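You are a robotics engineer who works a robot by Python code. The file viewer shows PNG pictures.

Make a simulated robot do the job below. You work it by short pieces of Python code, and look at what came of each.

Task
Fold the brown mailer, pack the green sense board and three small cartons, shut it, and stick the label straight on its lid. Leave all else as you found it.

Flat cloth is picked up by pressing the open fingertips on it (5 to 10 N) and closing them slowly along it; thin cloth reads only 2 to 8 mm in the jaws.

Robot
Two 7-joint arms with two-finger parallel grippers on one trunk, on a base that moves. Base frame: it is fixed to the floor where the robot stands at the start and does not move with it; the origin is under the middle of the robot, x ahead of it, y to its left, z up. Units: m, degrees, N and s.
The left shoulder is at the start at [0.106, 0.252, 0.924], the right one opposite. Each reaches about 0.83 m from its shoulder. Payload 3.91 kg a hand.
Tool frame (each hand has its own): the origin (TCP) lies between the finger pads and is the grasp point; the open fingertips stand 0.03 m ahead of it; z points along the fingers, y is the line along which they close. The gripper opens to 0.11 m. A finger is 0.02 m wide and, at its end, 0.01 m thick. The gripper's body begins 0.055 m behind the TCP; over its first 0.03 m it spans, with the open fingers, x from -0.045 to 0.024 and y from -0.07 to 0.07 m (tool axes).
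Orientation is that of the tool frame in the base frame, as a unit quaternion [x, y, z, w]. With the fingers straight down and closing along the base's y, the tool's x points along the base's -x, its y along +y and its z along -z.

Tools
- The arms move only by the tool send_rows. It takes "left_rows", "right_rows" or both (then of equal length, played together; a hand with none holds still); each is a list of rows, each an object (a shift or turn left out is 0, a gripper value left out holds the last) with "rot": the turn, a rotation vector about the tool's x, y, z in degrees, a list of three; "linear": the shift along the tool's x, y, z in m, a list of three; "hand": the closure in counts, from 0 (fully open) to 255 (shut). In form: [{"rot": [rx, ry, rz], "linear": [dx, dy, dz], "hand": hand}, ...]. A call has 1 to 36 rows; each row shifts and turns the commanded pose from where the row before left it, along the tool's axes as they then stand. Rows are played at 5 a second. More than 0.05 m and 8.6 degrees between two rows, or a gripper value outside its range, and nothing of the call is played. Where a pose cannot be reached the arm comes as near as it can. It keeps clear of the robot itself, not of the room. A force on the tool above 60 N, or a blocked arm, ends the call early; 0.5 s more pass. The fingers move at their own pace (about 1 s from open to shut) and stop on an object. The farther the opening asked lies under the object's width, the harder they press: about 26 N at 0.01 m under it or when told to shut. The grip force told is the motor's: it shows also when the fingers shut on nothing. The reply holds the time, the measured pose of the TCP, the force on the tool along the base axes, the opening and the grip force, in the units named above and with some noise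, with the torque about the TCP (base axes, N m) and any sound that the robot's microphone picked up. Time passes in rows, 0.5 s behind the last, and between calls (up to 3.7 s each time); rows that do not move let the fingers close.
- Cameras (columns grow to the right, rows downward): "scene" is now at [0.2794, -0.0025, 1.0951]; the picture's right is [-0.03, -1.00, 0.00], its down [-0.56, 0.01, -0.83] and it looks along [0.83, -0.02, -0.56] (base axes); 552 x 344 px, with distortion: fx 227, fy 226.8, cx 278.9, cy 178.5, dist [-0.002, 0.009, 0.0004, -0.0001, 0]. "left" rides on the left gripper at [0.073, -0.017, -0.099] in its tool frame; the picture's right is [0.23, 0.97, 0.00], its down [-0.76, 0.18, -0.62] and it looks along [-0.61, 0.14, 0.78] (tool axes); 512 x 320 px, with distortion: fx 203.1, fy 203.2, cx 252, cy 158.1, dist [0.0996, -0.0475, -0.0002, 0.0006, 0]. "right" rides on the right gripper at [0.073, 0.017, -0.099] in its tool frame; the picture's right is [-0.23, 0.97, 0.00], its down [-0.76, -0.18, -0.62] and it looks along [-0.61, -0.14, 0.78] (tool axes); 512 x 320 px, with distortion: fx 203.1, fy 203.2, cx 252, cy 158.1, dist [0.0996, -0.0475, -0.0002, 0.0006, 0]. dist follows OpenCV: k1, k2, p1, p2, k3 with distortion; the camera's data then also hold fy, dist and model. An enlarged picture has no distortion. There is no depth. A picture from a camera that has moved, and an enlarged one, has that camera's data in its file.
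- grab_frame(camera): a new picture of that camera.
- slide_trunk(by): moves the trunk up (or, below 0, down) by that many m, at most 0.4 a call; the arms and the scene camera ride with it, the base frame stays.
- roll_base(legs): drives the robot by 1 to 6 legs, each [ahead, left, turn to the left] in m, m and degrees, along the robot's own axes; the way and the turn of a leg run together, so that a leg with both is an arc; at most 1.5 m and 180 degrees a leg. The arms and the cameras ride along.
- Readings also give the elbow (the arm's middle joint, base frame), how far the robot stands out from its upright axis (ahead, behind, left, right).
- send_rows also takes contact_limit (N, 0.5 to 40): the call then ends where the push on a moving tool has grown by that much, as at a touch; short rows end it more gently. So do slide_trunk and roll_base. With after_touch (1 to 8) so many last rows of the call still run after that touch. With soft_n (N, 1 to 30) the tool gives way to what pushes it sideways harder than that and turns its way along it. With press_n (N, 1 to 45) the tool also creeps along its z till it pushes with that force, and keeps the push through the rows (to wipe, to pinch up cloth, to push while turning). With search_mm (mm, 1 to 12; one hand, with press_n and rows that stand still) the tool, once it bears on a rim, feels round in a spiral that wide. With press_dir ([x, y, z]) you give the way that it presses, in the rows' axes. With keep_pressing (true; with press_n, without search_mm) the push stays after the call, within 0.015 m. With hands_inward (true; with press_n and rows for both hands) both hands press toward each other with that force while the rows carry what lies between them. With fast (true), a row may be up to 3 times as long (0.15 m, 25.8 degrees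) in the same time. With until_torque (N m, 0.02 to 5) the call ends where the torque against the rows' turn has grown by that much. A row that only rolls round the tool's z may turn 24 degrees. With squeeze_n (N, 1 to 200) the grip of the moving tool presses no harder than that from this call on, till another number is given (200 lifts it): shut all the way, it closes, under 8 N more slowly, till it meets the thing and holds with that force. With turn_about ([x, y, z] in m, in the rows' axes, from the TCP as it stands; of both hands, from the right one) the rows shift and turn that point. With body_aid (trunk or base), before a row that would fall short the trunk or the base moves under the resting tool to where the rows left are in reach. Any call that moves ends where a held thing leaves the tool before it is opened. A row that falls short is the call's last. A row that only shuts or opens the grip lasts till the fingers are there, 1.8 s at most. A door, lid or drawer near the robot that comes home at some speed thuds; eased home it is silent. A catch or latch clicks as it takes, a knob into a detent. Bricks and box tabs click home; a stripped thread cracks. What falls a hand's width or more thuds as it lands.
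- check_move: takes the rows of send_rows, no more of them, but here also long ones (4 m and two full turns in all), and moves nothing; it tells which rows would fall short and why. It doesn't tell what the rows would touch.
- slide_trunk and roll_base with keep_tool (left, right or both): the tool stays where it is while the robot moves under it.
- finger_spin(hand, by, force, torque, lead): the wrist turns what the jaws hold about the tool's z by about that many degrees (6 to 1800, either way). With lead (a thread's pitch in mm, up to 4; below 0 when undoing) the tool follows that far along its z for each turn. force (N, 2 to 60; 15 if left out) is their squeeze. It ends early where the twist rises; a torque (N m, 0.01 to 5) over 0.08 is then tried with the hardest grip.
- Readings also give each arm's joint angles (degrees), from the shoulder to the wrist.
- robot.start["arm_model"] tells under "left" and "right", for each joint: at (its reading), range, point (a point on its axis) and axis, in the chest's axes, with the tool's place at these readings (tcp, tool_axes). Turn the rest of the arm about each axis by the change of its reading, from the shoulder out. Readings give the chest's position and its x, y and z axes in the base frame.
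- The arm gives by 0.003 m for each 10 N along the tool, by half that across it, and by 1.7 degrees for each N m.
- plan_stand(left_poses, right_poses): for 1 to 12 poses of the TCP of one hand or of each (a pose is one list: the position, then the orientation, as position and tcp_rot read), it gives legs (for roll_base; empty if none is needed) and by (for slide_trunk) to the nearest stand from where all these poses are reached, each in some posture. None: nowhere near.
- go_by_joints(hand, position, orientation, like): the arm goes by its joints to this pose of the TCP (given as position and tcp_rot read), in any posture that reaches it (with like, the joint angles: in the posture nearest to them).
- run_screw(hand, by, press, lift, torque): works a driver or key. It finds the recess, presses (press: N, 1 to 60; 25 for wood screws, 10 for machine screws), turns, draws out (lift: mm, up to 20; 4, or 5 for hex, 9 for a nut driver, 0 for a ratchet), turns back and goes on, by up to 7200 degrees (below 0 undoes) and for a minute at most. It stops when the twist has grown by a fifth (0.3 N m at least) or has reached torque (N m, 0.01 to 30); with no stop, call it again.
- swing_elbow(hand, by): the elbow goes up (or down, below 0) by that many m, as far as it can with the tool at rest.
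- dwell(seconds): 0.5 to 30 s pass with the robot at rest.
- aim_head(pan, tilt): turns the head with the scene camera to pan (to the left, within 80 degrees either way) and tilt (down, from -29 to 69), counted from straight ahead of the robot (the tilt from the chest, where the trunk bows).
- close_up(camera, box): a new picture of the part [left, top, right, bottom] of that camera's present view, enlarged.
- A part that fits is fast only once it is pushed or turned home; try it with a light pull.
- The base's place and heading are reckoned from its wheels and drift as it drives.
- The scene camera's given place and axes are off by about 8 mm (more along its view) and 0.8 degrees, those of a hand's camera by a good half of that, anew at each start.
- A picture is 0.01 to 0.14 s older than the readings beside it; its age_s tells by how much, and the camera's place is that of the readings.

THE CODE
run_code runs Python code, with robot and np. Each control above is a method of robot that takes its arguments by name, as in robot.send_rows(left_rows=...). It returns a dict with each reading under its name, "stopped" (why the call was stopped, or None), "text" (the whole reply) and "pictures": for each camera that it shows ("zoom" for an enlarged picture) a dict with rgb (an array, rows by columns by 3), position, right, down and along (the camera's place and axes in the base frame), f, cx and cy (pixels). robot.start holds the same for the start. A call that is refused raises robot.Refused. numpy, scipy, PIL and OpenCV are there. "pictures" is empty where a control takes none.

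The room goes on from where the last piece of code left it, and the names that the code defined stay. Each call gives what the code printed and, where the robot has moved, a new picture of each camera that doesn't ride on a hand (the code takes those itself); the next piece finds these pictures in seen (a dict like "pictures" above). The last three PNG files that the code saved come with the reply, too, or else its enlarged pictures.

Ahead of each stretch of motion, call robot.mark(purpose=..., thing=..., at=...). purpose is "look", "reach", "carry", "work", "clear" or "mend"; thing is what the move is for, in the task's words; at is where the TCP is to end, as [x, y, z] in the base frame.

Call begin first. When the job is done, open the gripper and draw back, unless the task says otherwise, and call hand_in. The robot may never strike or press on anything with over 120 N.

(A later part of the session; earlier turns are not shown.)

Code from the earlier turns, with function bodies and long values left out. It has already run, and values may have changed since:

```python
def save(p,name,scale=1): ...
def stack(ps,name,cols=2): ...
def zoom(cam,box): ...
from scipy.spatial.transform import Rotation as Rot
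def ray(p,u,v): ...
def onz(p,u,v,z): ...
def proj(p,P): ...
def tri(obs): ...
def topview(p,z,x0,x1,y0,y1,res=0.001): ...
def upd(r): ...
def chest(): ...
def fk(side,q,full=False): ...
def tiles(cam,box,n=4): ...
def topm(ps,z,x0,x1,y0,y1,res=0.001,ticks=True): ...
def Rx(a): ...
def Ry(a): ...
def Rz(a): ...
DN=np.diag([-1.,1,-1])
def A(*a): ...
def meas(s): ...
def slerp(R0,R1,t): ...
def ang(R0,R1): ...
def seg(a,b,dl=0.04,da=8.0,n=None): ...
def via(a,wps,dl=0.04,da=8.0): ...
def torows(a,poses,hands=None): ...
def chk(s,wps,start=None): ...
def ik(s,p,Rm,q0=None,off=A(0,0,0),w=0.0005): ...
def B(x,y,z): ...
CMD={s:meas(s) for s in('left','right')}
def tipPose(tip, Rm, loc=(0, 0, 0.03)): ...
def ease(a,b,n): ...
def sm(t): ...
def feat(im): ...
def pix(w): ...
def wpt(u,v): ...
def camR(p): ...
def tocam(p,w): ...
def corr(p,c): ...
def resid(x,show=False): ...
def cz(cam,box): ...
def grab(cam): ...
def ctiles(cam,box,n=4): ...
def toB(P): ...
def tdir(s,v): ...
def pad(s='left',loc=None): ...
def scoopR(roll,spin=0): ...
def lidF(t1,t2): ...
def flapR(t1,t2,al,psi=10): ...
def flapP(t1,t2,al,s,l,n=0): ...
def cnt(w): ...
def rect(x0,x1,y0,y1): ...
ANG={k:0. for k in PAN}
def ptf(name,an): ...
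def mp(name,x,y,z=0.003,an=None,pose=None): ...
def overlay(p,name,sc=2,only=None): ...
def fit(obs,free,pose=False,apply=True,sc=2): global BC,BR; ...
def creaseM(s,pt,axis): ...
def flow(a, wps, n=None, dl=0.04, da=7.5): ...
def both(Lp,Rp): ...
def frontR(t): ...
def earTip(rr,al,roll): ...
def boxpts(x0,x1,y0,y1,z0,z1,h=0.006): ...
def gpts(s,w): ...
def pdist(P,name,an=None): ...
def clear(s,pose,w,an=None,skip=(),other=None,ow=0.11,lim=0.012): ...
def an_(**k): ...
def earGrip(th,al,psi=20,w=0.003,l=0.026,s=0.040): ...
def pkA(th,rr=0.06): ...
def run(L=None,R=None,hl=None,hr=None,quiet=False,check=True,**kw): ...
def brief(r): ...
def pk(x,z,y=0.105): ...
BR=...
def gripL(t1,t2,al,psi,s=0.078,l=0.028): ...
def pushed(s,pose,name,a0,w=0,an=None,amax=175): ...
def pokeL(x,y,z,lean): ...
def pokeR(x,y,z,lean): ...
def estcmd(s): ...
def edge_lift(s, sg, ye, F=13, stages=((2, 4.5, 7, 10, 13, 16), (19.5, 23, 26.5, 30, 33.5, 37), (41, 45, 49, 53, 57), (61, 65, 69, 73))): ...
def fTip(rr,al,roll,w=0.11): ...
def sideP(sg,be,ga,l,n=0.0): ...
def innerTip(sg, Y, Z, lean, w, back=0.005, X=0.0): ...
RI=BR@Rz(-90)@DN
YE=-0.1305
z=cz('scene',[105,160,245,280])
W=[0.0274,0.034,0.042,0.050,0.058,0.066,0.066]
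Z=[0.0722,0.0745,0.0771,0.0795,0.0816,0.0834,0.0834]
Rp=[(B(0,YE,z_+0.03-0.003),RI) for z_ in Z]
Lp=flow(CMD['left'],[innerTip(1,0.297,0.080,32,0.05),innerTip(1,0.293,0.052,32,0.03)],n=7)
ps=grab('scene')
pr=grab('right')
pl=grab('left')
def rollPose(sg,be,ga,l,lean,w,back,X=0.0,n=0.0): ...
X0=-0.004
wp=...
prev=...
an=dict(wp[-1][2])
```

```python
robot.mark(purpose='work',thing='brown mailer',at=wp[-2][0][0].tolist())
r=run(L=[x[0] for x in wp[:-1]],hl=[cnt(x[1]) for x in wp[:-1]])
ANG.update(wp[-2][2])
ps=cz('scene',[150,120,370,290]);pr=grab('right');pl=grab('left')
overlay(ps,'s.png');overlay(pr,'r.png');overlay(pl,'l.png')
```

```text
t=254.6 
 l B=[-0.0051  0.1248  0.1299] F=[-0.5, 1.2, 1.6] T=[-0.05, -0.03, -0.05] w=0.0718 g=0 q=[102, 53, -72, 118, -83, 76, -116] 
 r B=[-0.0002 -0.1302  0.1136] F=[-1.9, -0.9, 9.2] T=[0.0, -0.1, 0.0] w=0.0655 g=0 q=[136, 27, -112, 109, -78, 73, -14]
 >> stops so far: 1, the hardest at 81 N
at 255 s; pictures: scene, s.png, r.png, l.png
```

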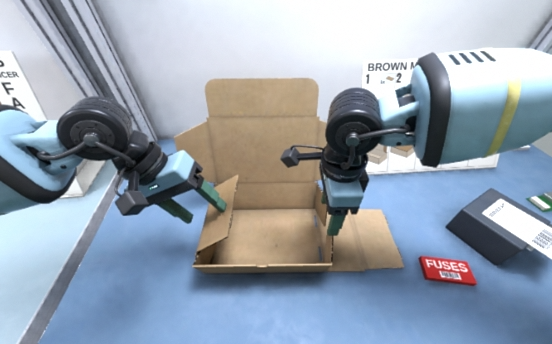

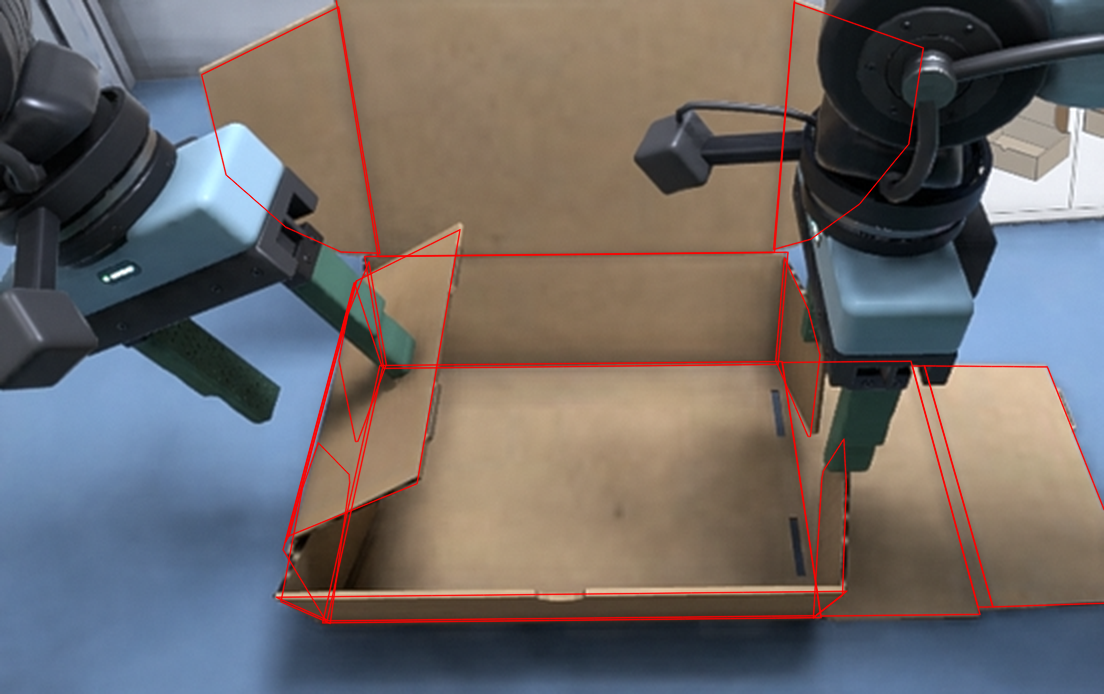

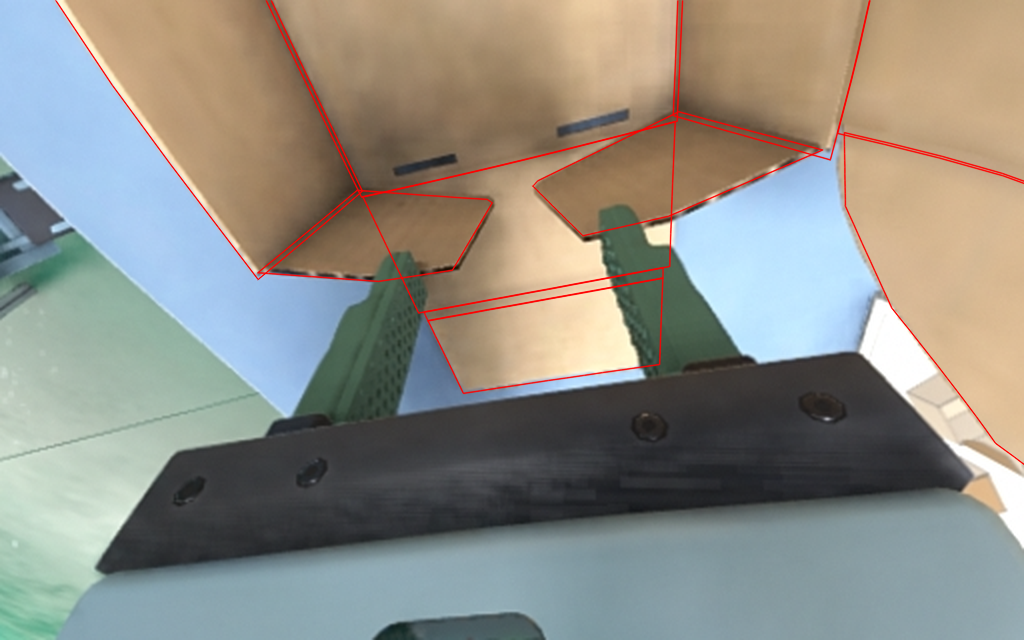

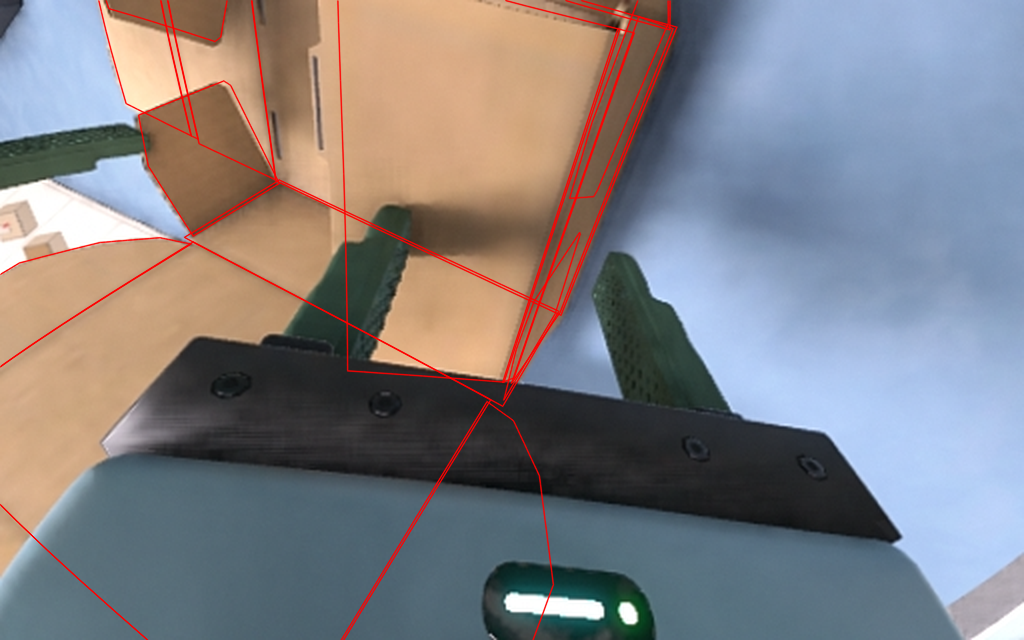

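```python
W=[0.058,0.050,0.042,0.034,0.028,0.028]
Z=[0.0816,0.0795,0.0771,0.0745,0.0722,0.0722]
Rp=[(B(-0.0005,YE,z_+0.03-0.0035),RI) for z_ in Z]
robot.mark(purpose='work',thing='brown mailer',at=Rp[-1][0].tolist())
r=run(R=Rp,hr=[cnt(w) for w in W])
r=run(R=[CMD['right']]*2,press_n=22,keep_pressing=True)
ANG.update(front=90,back=89)
ps=cz('scene',[150,120,370,290]);pr=grab('right');pl=grab('left')
overlay(ps,'s.png');overlay(pr,'r.png');save(pl,'l.png',2)
```

```text
t=255.9 
 l B=[-0.0044  0.1253  0.1298] F=[0.3, 1.9, 1.3] T=[-0.01, 0.0, -0.01] w=0.0715 g=0 q=[102, 53, -72, 118, -83, 76, -116] 
 r B=[-0.0013 -0.1313  0.1025] F=[-2.2, -1.4, 12.0] T=[-0.05, 0.02, -0.01] w=0.0265 g=0 q=[134, 27, -112, 109, -79, 72, -14]
 >> stops so far: 1, the hardest at 81 N
t=256.6 
 l B=[-0.0045  0.1252  0.1299] F=[0.6, 2.3, 1.0] T=[-0.01, -0.03, 0.06] w=0.0716 g=0 q=[102, 53, -72, 118, -83, 76, -116] 
 r B=[-0.0023 -0.1303  0.1011] F=[-0.9, -1.5, 20.5] T=[-0.07, 0.03, 0.01] w=0.0252 g=0 q=[134, 27, -112, 109, -79, 72, -14]
 >> stops so far: 1, the hardest at 81 N
at 257 s; pictures: scene, s.png, r.png, l.png
```

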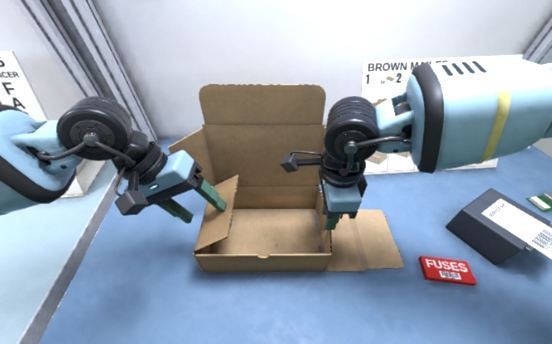

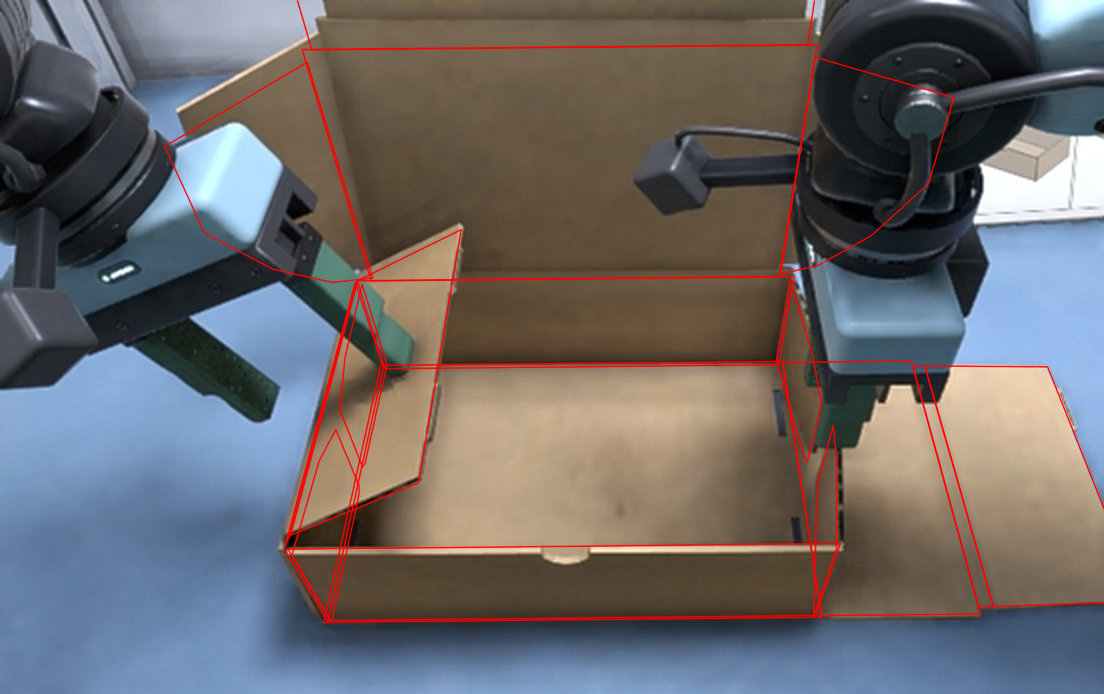

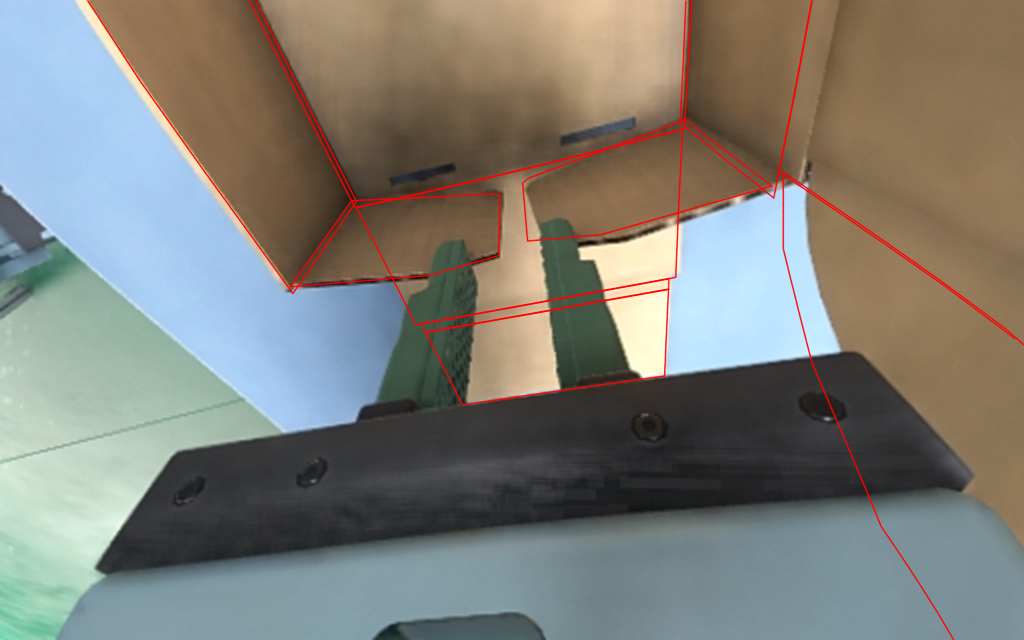

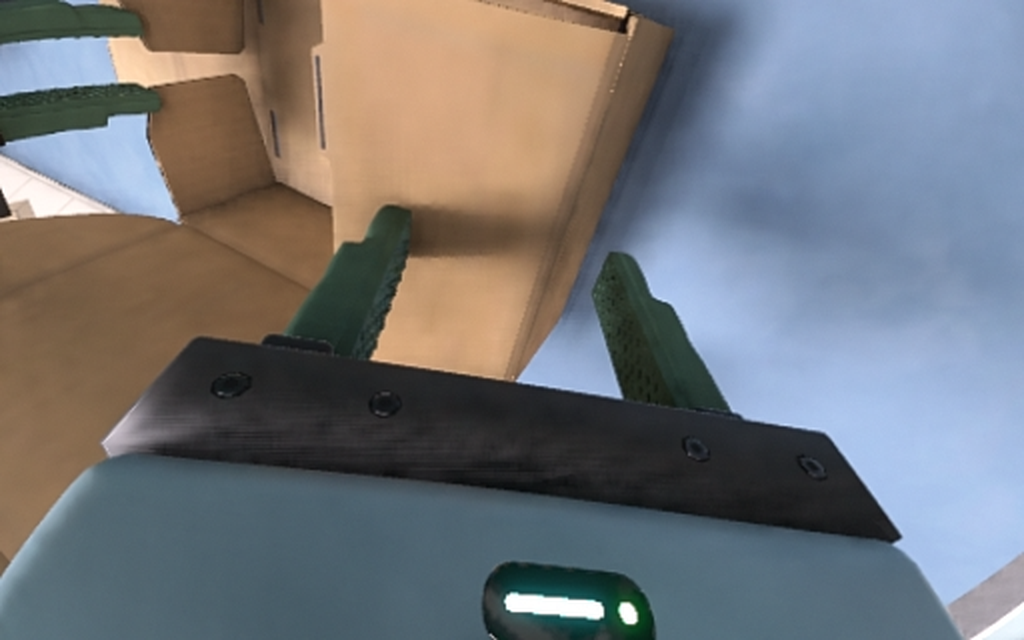

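```python
fit([(pr,(499,255),'efR',-0.1403,-0.197),(pr,(502,194),'efR',-0.083,-0.196),(pr,(290,286),'front',-0.158,-0.1225),(pr,(805,178),'back',0.16,-0.1225),(pr,(632,237),'ebR',0.152,-0.172),(ps,(317,18),'lid',0.3115,0.1147),(ps,(816,18),'lid',0.3115,-0.1147)],['front','back','efR','ebR'])
z1=cz('scene',[190,165,260,215]);z2=cz('right',[230,40,450,150]);z3=cz('scene',[180,225,250,275])
save(z1,'z1.png',2);save(z2,'z2.png',2);save(z3,'z3.png',2)
```

```text
{'front': np.float64(90.2), 'back': np.float64(82.7), 'efR': np.float64(80.1), 'ebR': np.float64(82.8)} None res mm [0.1 1.8 2.6 3.3 0.8 1.5 3.8]
at 257 s; pictures: z1.png, z2.png, z3.png
```

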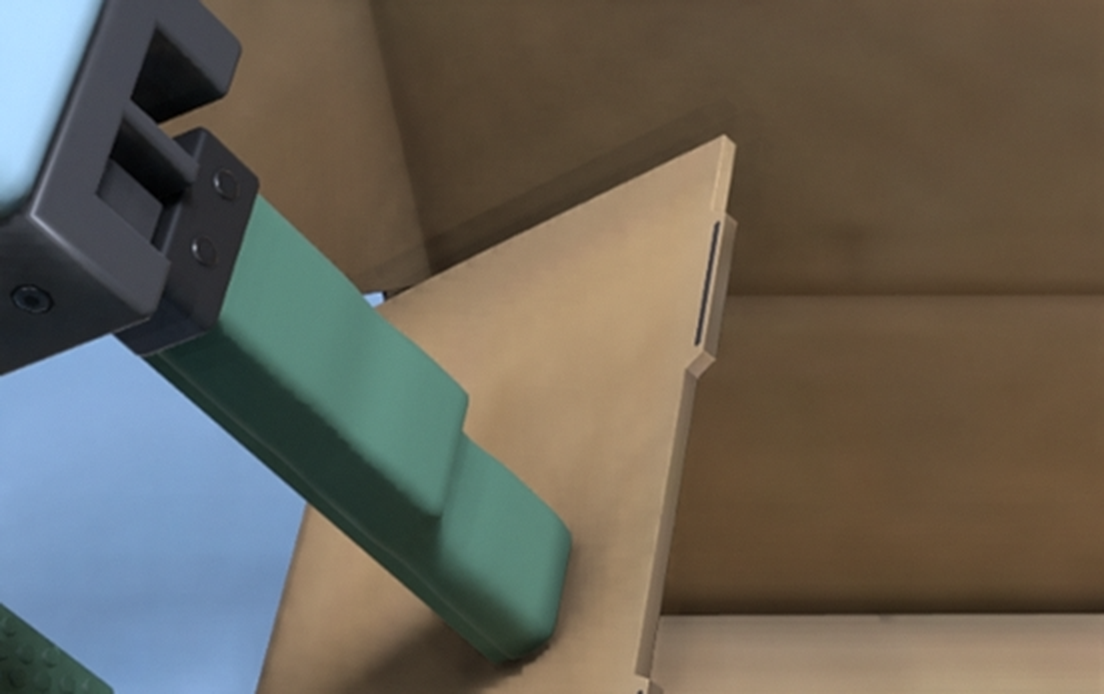

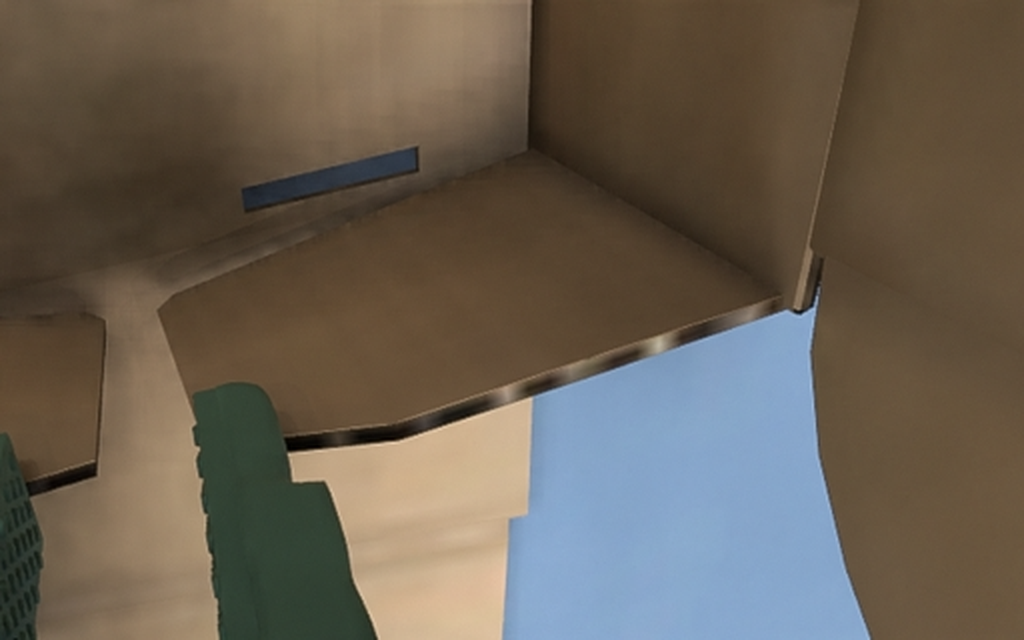

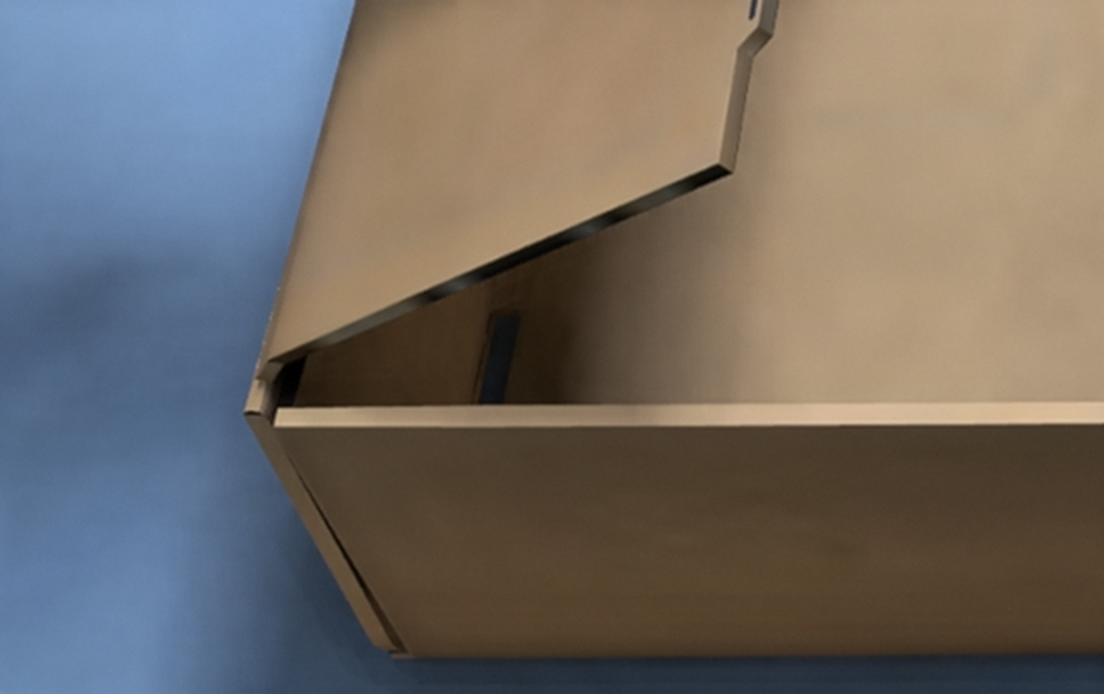

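```python
def rollGrip(sg,ga,l,lam,X=0.0,Yo=0.1268,wmin=0.0):
    P,an=sideP(sg,90,ga,l,0.0);b=toB(P);c=np.cos(np.radians(lam))
    off=0.004 if ga<95 else 0.0
    w=max((Yo-sg*b[1])/c-off,wmin)
    return innerTip(sg,b[1],b[2],lam,w,off,X),w,an
wp=[(wp[-1][0],0.072,wp[-1][2])]
for ga,l,lam,Yo in[(82,.058,20,.131),(93,.057,16,.129),(104,.056,11,.1275),(115,.056,6,.127),(126,.056,2,.1268),(137,.055,0,.1265),(148,.055,0,.1265),(158,.055,0,.1265),(167,.055,0,.1265)]:
    wp.append(rollGrip(1,ga,l,lam,X0,Yo))
prev=CMD['left']
for p,w,an in wp:
    an.update(back=83,front=90,efL=90,ebL=90)
    print(toB(p[0]).round(4),round(w,4),round(np.linalg.norm(p[0]-prev[0]),3),clear('left',p,w,an,ow=0.03));prev=p
print(chk('left',[x[0] for x in wp])['text'])
```

```text
[-0.004   0.1164  0.1196] 0.072 0.013 {'tab': 0.074, 'f:inL': 0.0}
[-0.004   0.1091  0.1118] 0.0685 0.011 {'tab': 0.068, 'f:outL': 0.004, 'f:inL': 0.0}
[-0.004   0.106   0.1039] 0.0651 0.008 {'tab': 0.063, 'f:efL': 0.005, 'f:outL': 0.002, 'f:inL': 0.0}
[-0.004   0.1017  0.0973] 0.0643 0.008 {'tab': 0.06, 'f:ebL': 0.007, 'f:efL': 0.003, 'f:outL': 0.001, 'f:topL': 0.006, 'f:inL': 0.0}
[-0.004   0.1003  0.0899] 0.06 0.008 {'tab': 0.056, 'f:ebL': 0.006, 'f:efL': 0.003, 'f:outL': 0.001, 'f:topL': 0.004, 'f:inL': 0.0}
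[-0.004   0.1005  0.0822] 0.0547 0.008 {'tab': 0.051, 'f:ebL': 0.005, 'f:efL': 0.003, 'f:outL': 0.0, 'f:topL': 0.003, 'f:inL': 0.0}
[-0.004  0.103  0.075] 0.0471 0.008 {'tab': 0.045, 'f:ebL': 0.005, 'f:efL': 0.003, 'f:outL': 0.0, 'f:topL': 0.002, 'f:inL': 0.0}
[-0.004   0.1069  0.0677] 0.0391 0.008 {'tab': 0.038, 'f:ebL': 0.004, 'f:efL': 0.002, 'f:outL': 0.0, 'f:topL': 0.001, 'f:inL': 0.0}
[-0.004   0.1111  0.0625] 0.0309 0.007 {'tab': 0.032, 'f:ebL': 0.004, 'f:efL': 0.002, 'f:outL': 0.0, 'f:topL': 0.001, 'f:inL': 0.0}
[-0.004   0.1151  0.0591] 0.0228 0.005 {'tab': 0.029, 'f:ebL': 0.003, 'f:efL': 0.003, 'f:outL': 0.0, 'f:topL': 0.002, 'f:inL': 0.0}
every row is in reach
at 257 s; pictures: scene
```

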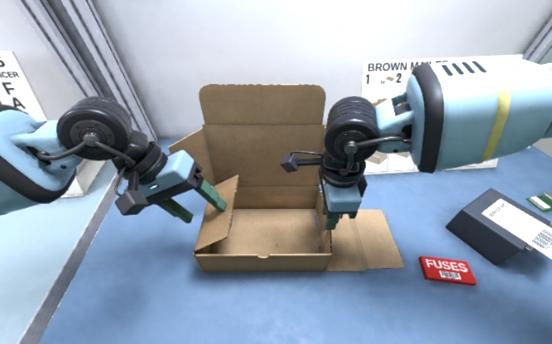

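```python
robot.mark(purpose='work',thing='brown mailer',at=wp[-1][0][0].tolist())
r=run(L=[x[0] for x in wp[:6]],hl=[cnt(w) for w in(0.072,0.068,0.0645,0.0645,0.060,0.055)])
ANG.update(wp[5][2])
ps=cz('scene',[150,140,350,290]);pl=grab('left')
overlay(ps,'s.png');save(ps,'s0.png',2);save(pl,'l.png',2)
```

```text
t=258.2 
 l B=[-0.0072  0.1003  0.0838] F=[0.2, 2.5, 4.0] T=[0.04, -0.05, 0.06] w=0.0555 g=1 q=[107, 37, -83, 114, -96, 92, -103] 
 r B=[-0.0021 -0.1301  0.1009] F=[-0.9, -1.7, 21.5] T=[-0.06, 0.08, -0.02] w=0.0248 g=0 q=[134, 27, -112, 109, -79, 72, -14]
 >> stops so far: 1, the hardest at 81 N
at 258 s; pictures: scene, s.png, s0.png, l.png
```

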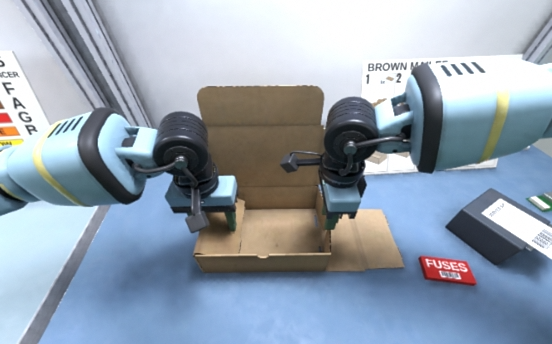

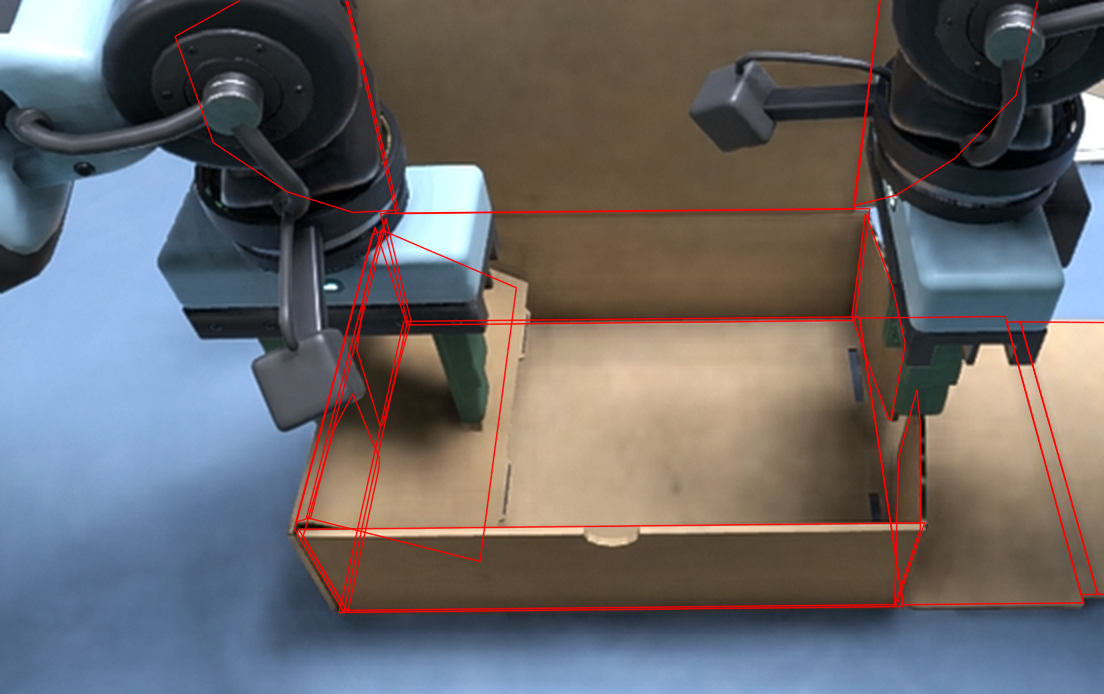

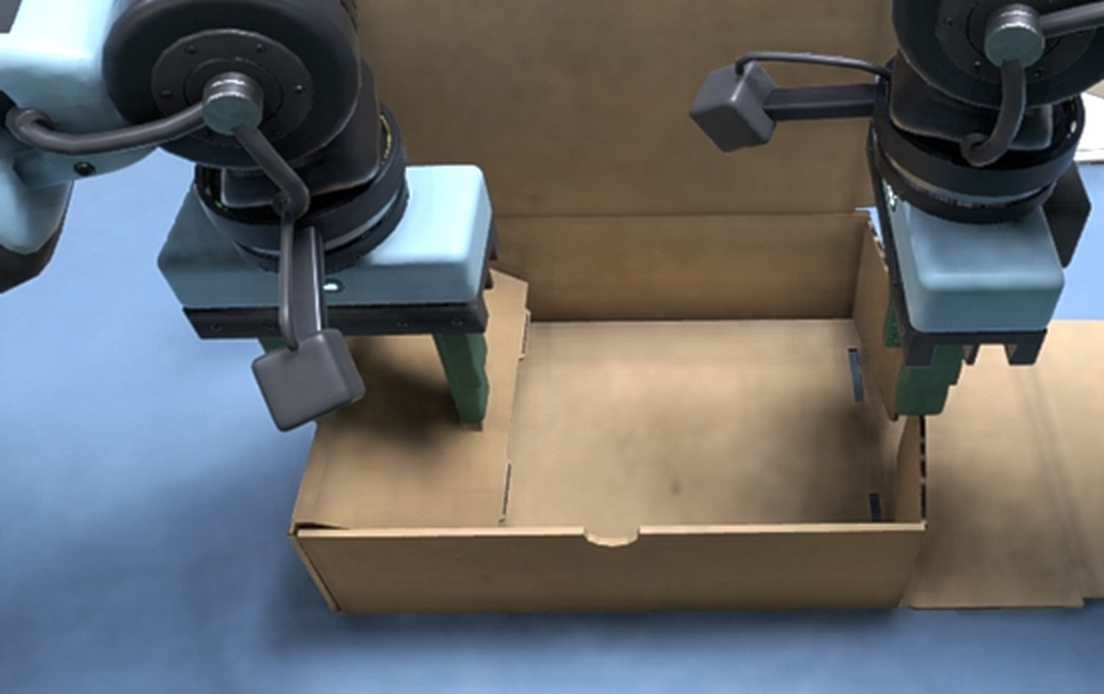

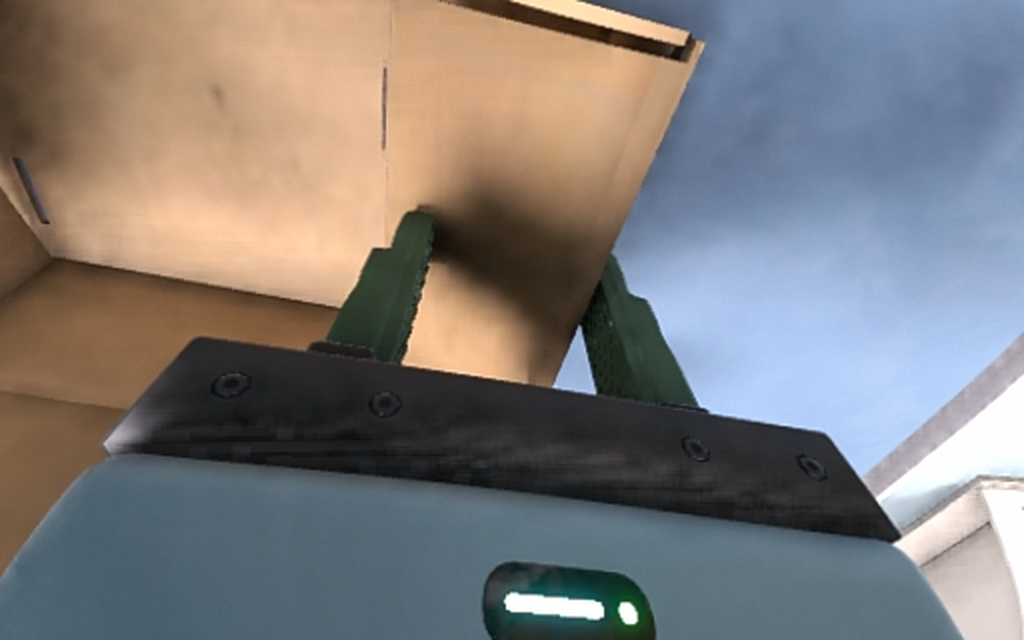

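```python
RN=BR@DN
Lp=[x[0] for x in wp[6:]]+[(B(X0,0.1187,0.057),RN)]*2
r=run(L=Lp,hl=[cnt(w) for w in(0.047,0.039,0.031,0.023,0.0155,0.0155)])
ANG.update(topL=88,inL=88)
ps=cz('scene',[160,170,290,280]);pl=grab('left')
save(ps,'s0.png',2);save(pl,'l.png',2)
```

```text
t=259.5 
 l B=[-0.0064  0.1167  0.0643] F=[-2.5, 1.5, 14.6] T=[-0.11, -0.03, 0.16] w=0.0214 g=15 q=[105, 39, -85, 114, -98, 92, -105] 
 r B=[-0.0022 -0.132   0.1008] F=[0.8, -1.9, 21.7] T=[-0.09, 0.05, 0.01] w=0.0248 g=0 q=[134, 27, -112, 109, -79, 72, -14]
 >> stops so far: 1, the hardest at 81 N
at 260 s; pictures: scene, s0.png, l.png
```

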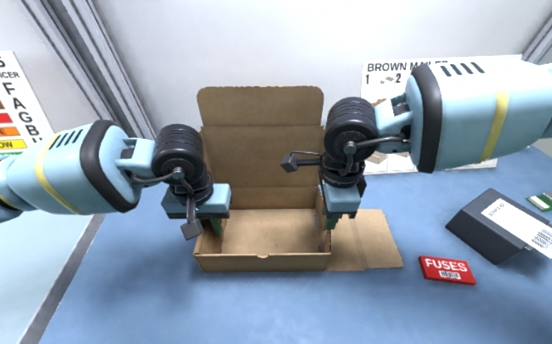

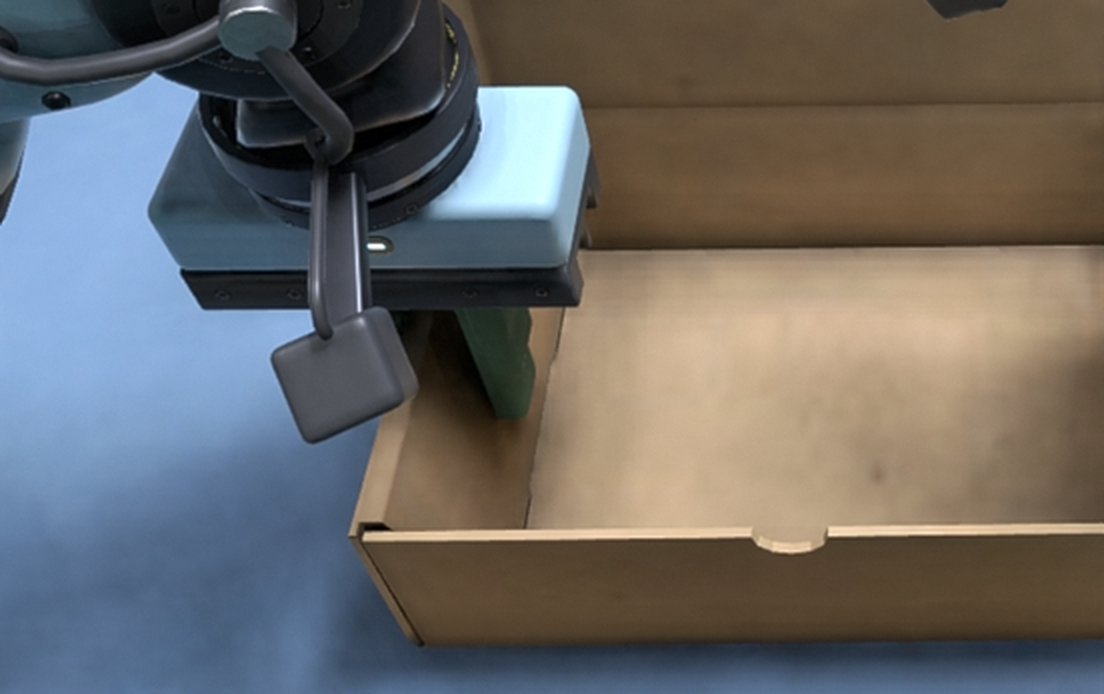

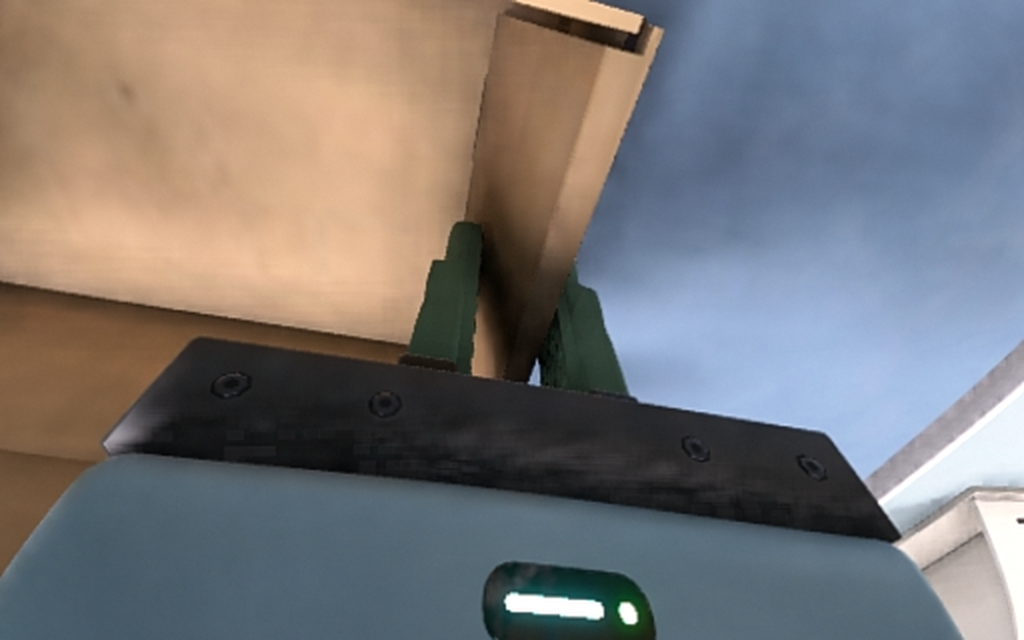

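```python
ps=cz('scene',[180,170,420,290]);pr=grab('right')
ANG.update(topL=84,inL=84)
overlay(ps,'s.png');overlay(pr,'r.png')
z=cz('left',[190,0,350,100]);overlay(z,'z.png',2)
P,Rm=meas('left');print(Rot.from_matrix(Rm@RN.T).as_rotvec(degrees=True))
```

```text
[-0.2292 -0.0014 -0.3499]
at 260 s; pictures: s.png, r.png, z.png
```

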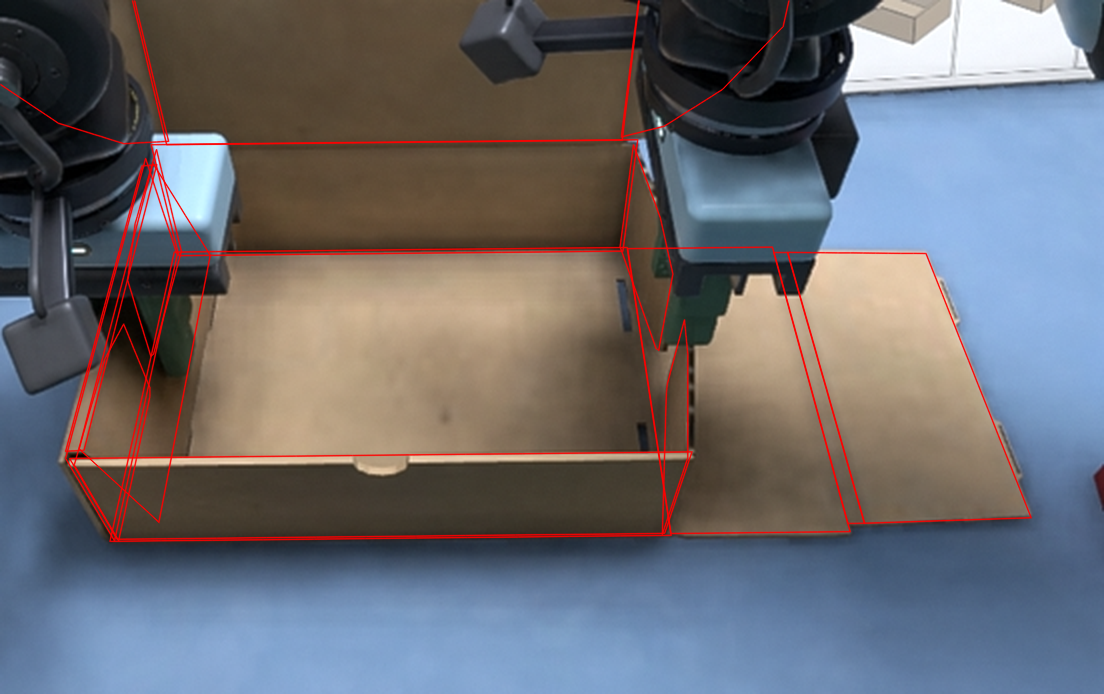

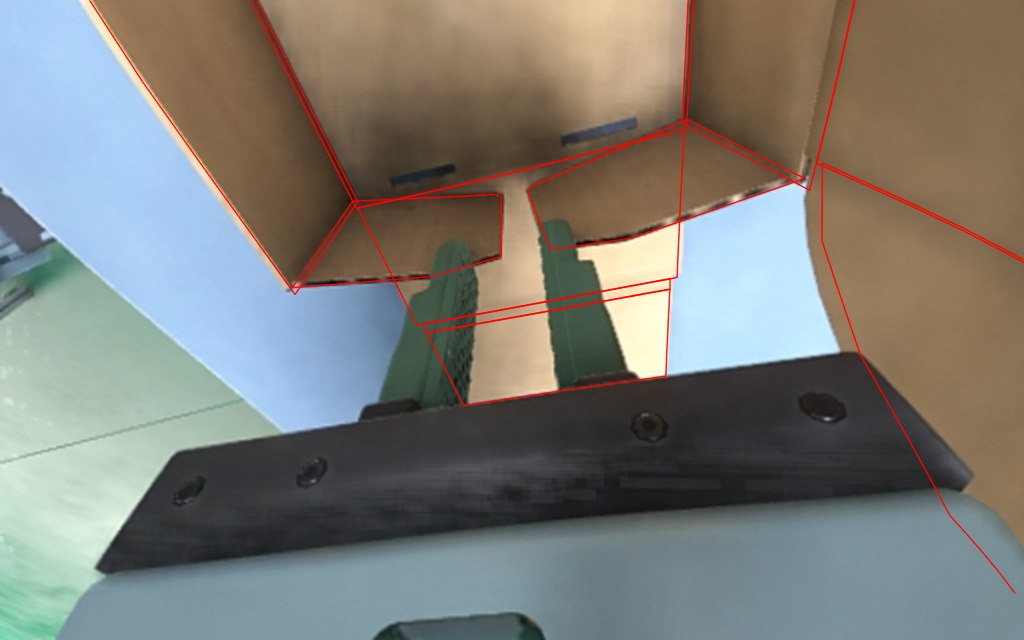

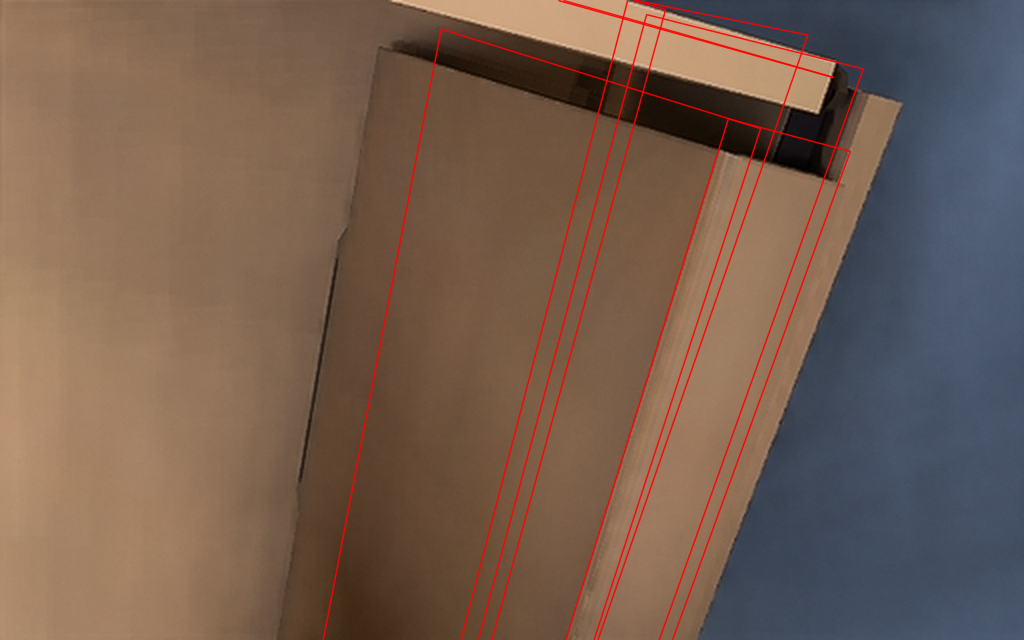

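```python
Lp=[(B(-0.005,0.1185,0.063),RN),(B(-0.005,0.1195,0.066),RN),(B(-0.005,0.121,0.066),RN),(B(-0.005,0.1213,0.066),RN),(B(-0.005,0.1213,0.066),RN)]
r=run(L=Lp,hl=[cnt(w) for w in(0.0155,0.010,0.004,0.0,0.0)])
print(r['text'])
ps=cz('scene',[160,170,290,280]);pl=grab('left');z=cz('left',[190,0,350,100])
save(ps,'s0.png',2);save(pl,'l.png',2);save(z,'z.png',2)
```

```text
t=261.1 
 l B=[-0.0056  0.1229  0.0666] F=[3.1, 5.1, 1.6] T=[0.08, 0.03, 0.06] w=0.0085 g=25 q=[106, 40, -85, 115, -98, 92, -105] 
 r B=[-0.0018 -0.132   0.1008] F=[-2.3, -3.8, 21.1] T=[-0.09, 0.05, 0.05] w=0.0248 g=0 q=[134, 27, -112, 109, -79, 72, -14]
 >> stops so far: 1, the hardest at 81 N
time_s: 261.1
left_position: [0.7241, 0.4297, 0.9066]
left_tcp_rot: [-0.006, 1.0, 0.001, 0.0]
left_force: [3.1, 5.1, 1.6]
left_torque: [0.08, 0.03, 0.06]
left_width: 0.0085
left_grip_force: 25.1
left_joint angles: [105.7, 39.8, -84.6, 114.8, -98.3, 92.3, -104.6]
left_elbow: [0.6143, 0.7165, 1.086]
right_position: [0.731, 0.1748, 0.9408]
right_tcp_rot: [0.703, 0.711, -0.004, 0.002]
right_force: [-2.3, -3.8, 21.1]
right_still pressing with: 22
right_torque: [-0.09, 0.05, 0.05]
right_width: 0.0248
right_grip_force: 0.1
right_joint angles: [134.2, 26.8, -112.4, 109.1, -79.1, 72.2, -13.5]
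right_elbow: [0.6415, -0.1016, 1.2246]
left joints allow a turn about the tool's z of: [60.0, -280.0]
trunk travel left (down, up): [-0.403, 0.112]
robot x, y, heading: [0.2791, 0.2734, -0.3]
stands out: [0.509, 0.291, 0.508, 0.447]
chest position: [0.3229, 0.2767, 1.1478]
chest axes: [[0.8946, -0.0051, -0.4468], [0.0055, 1.0, -0.0004], [0.4468, -0.0021, 0.8946]]
head pan, tilt: [0.1, 45.1]
stops so far: 1, the hardest at 81 N
at 261 s; pictures: scene, s0.png, l.png, z.png
```

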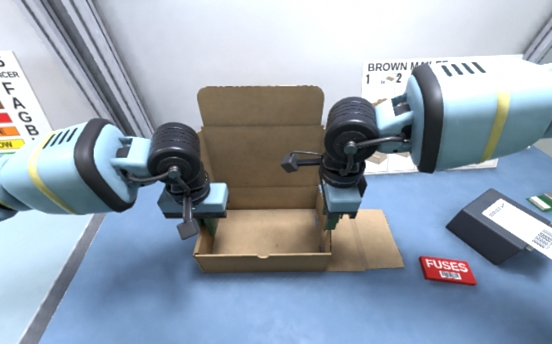

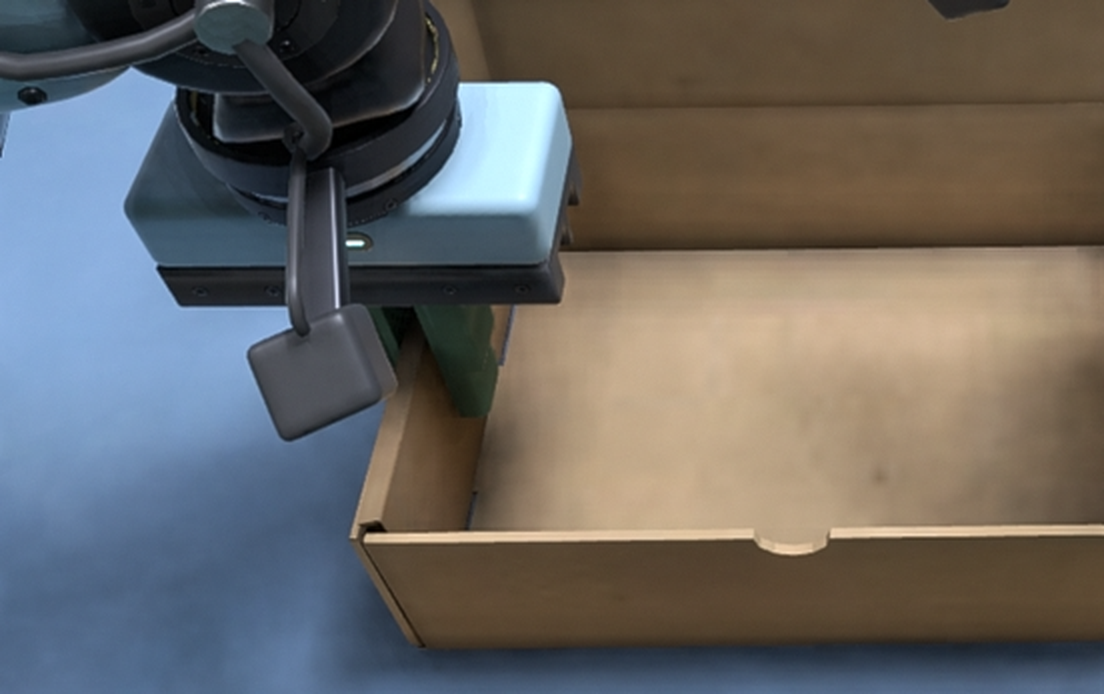

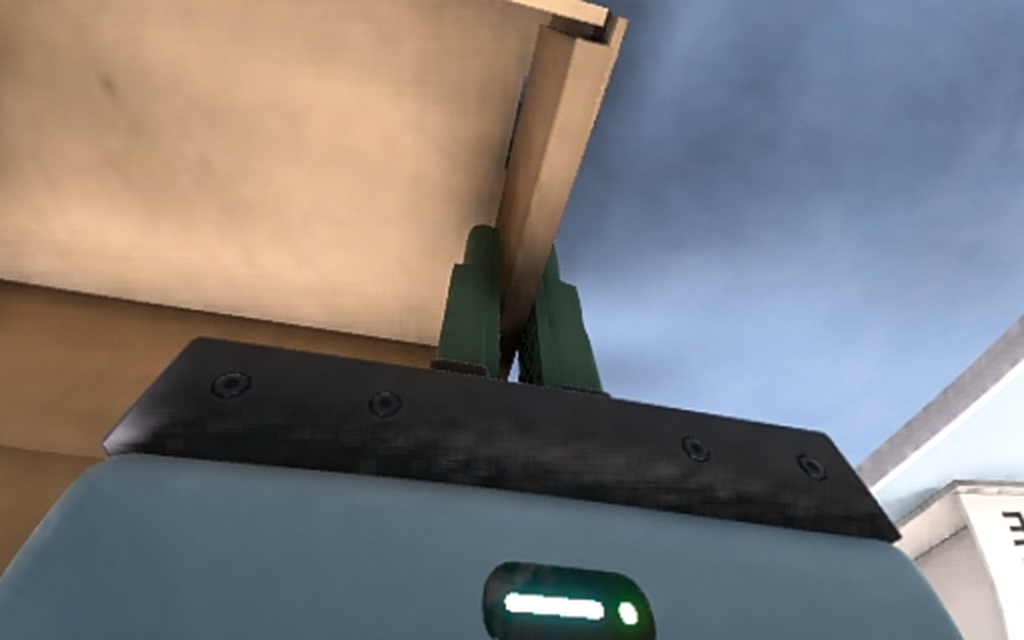

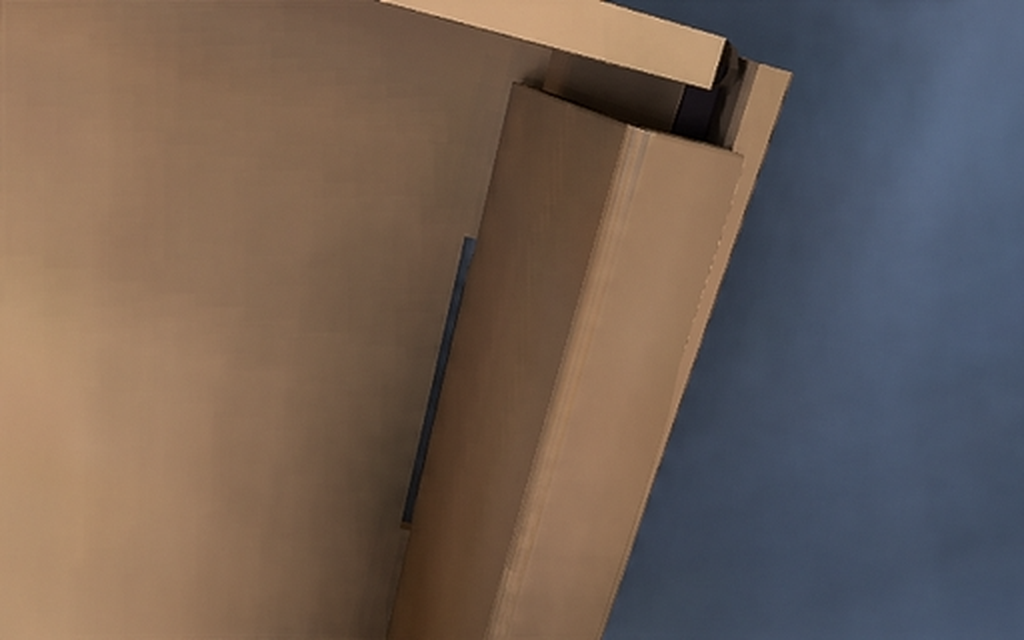

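```python
Lp=[(B(-0.0055,0.1218,z_),RN) for z_ in(0.063,0.060,0.057,0.055,0.055)]
r=run(L=Lp)
ps=cz('scene',[160,170,290,280]);pl=grab('left');z=cz('left',[190,0,350,100])
save(ps,'s0.png',2);save(z,'z.png',2)
```

```text
t=262.4 
 l B=[-0.0057  0.1229  0.0661] F=[2.7, 7.1, 22.1] T=[0.15, 0.18, 0.05] w=0.0089 g=26 q=[106, 40, -84, 115, -99, 92, -105] 
 r B=[-0.0019 -0.132   0.1008] F=[0.2, -1.8, 21.3] T=[-0.14, -0.01, 0.01] w=0.0248 g=0 q=[134, 27, -112, 109, -79, 72, -14]
 >> stops so far: 1, the hardest at 81 N
at 263 s; pictures: scene, s0.png, z.png
```

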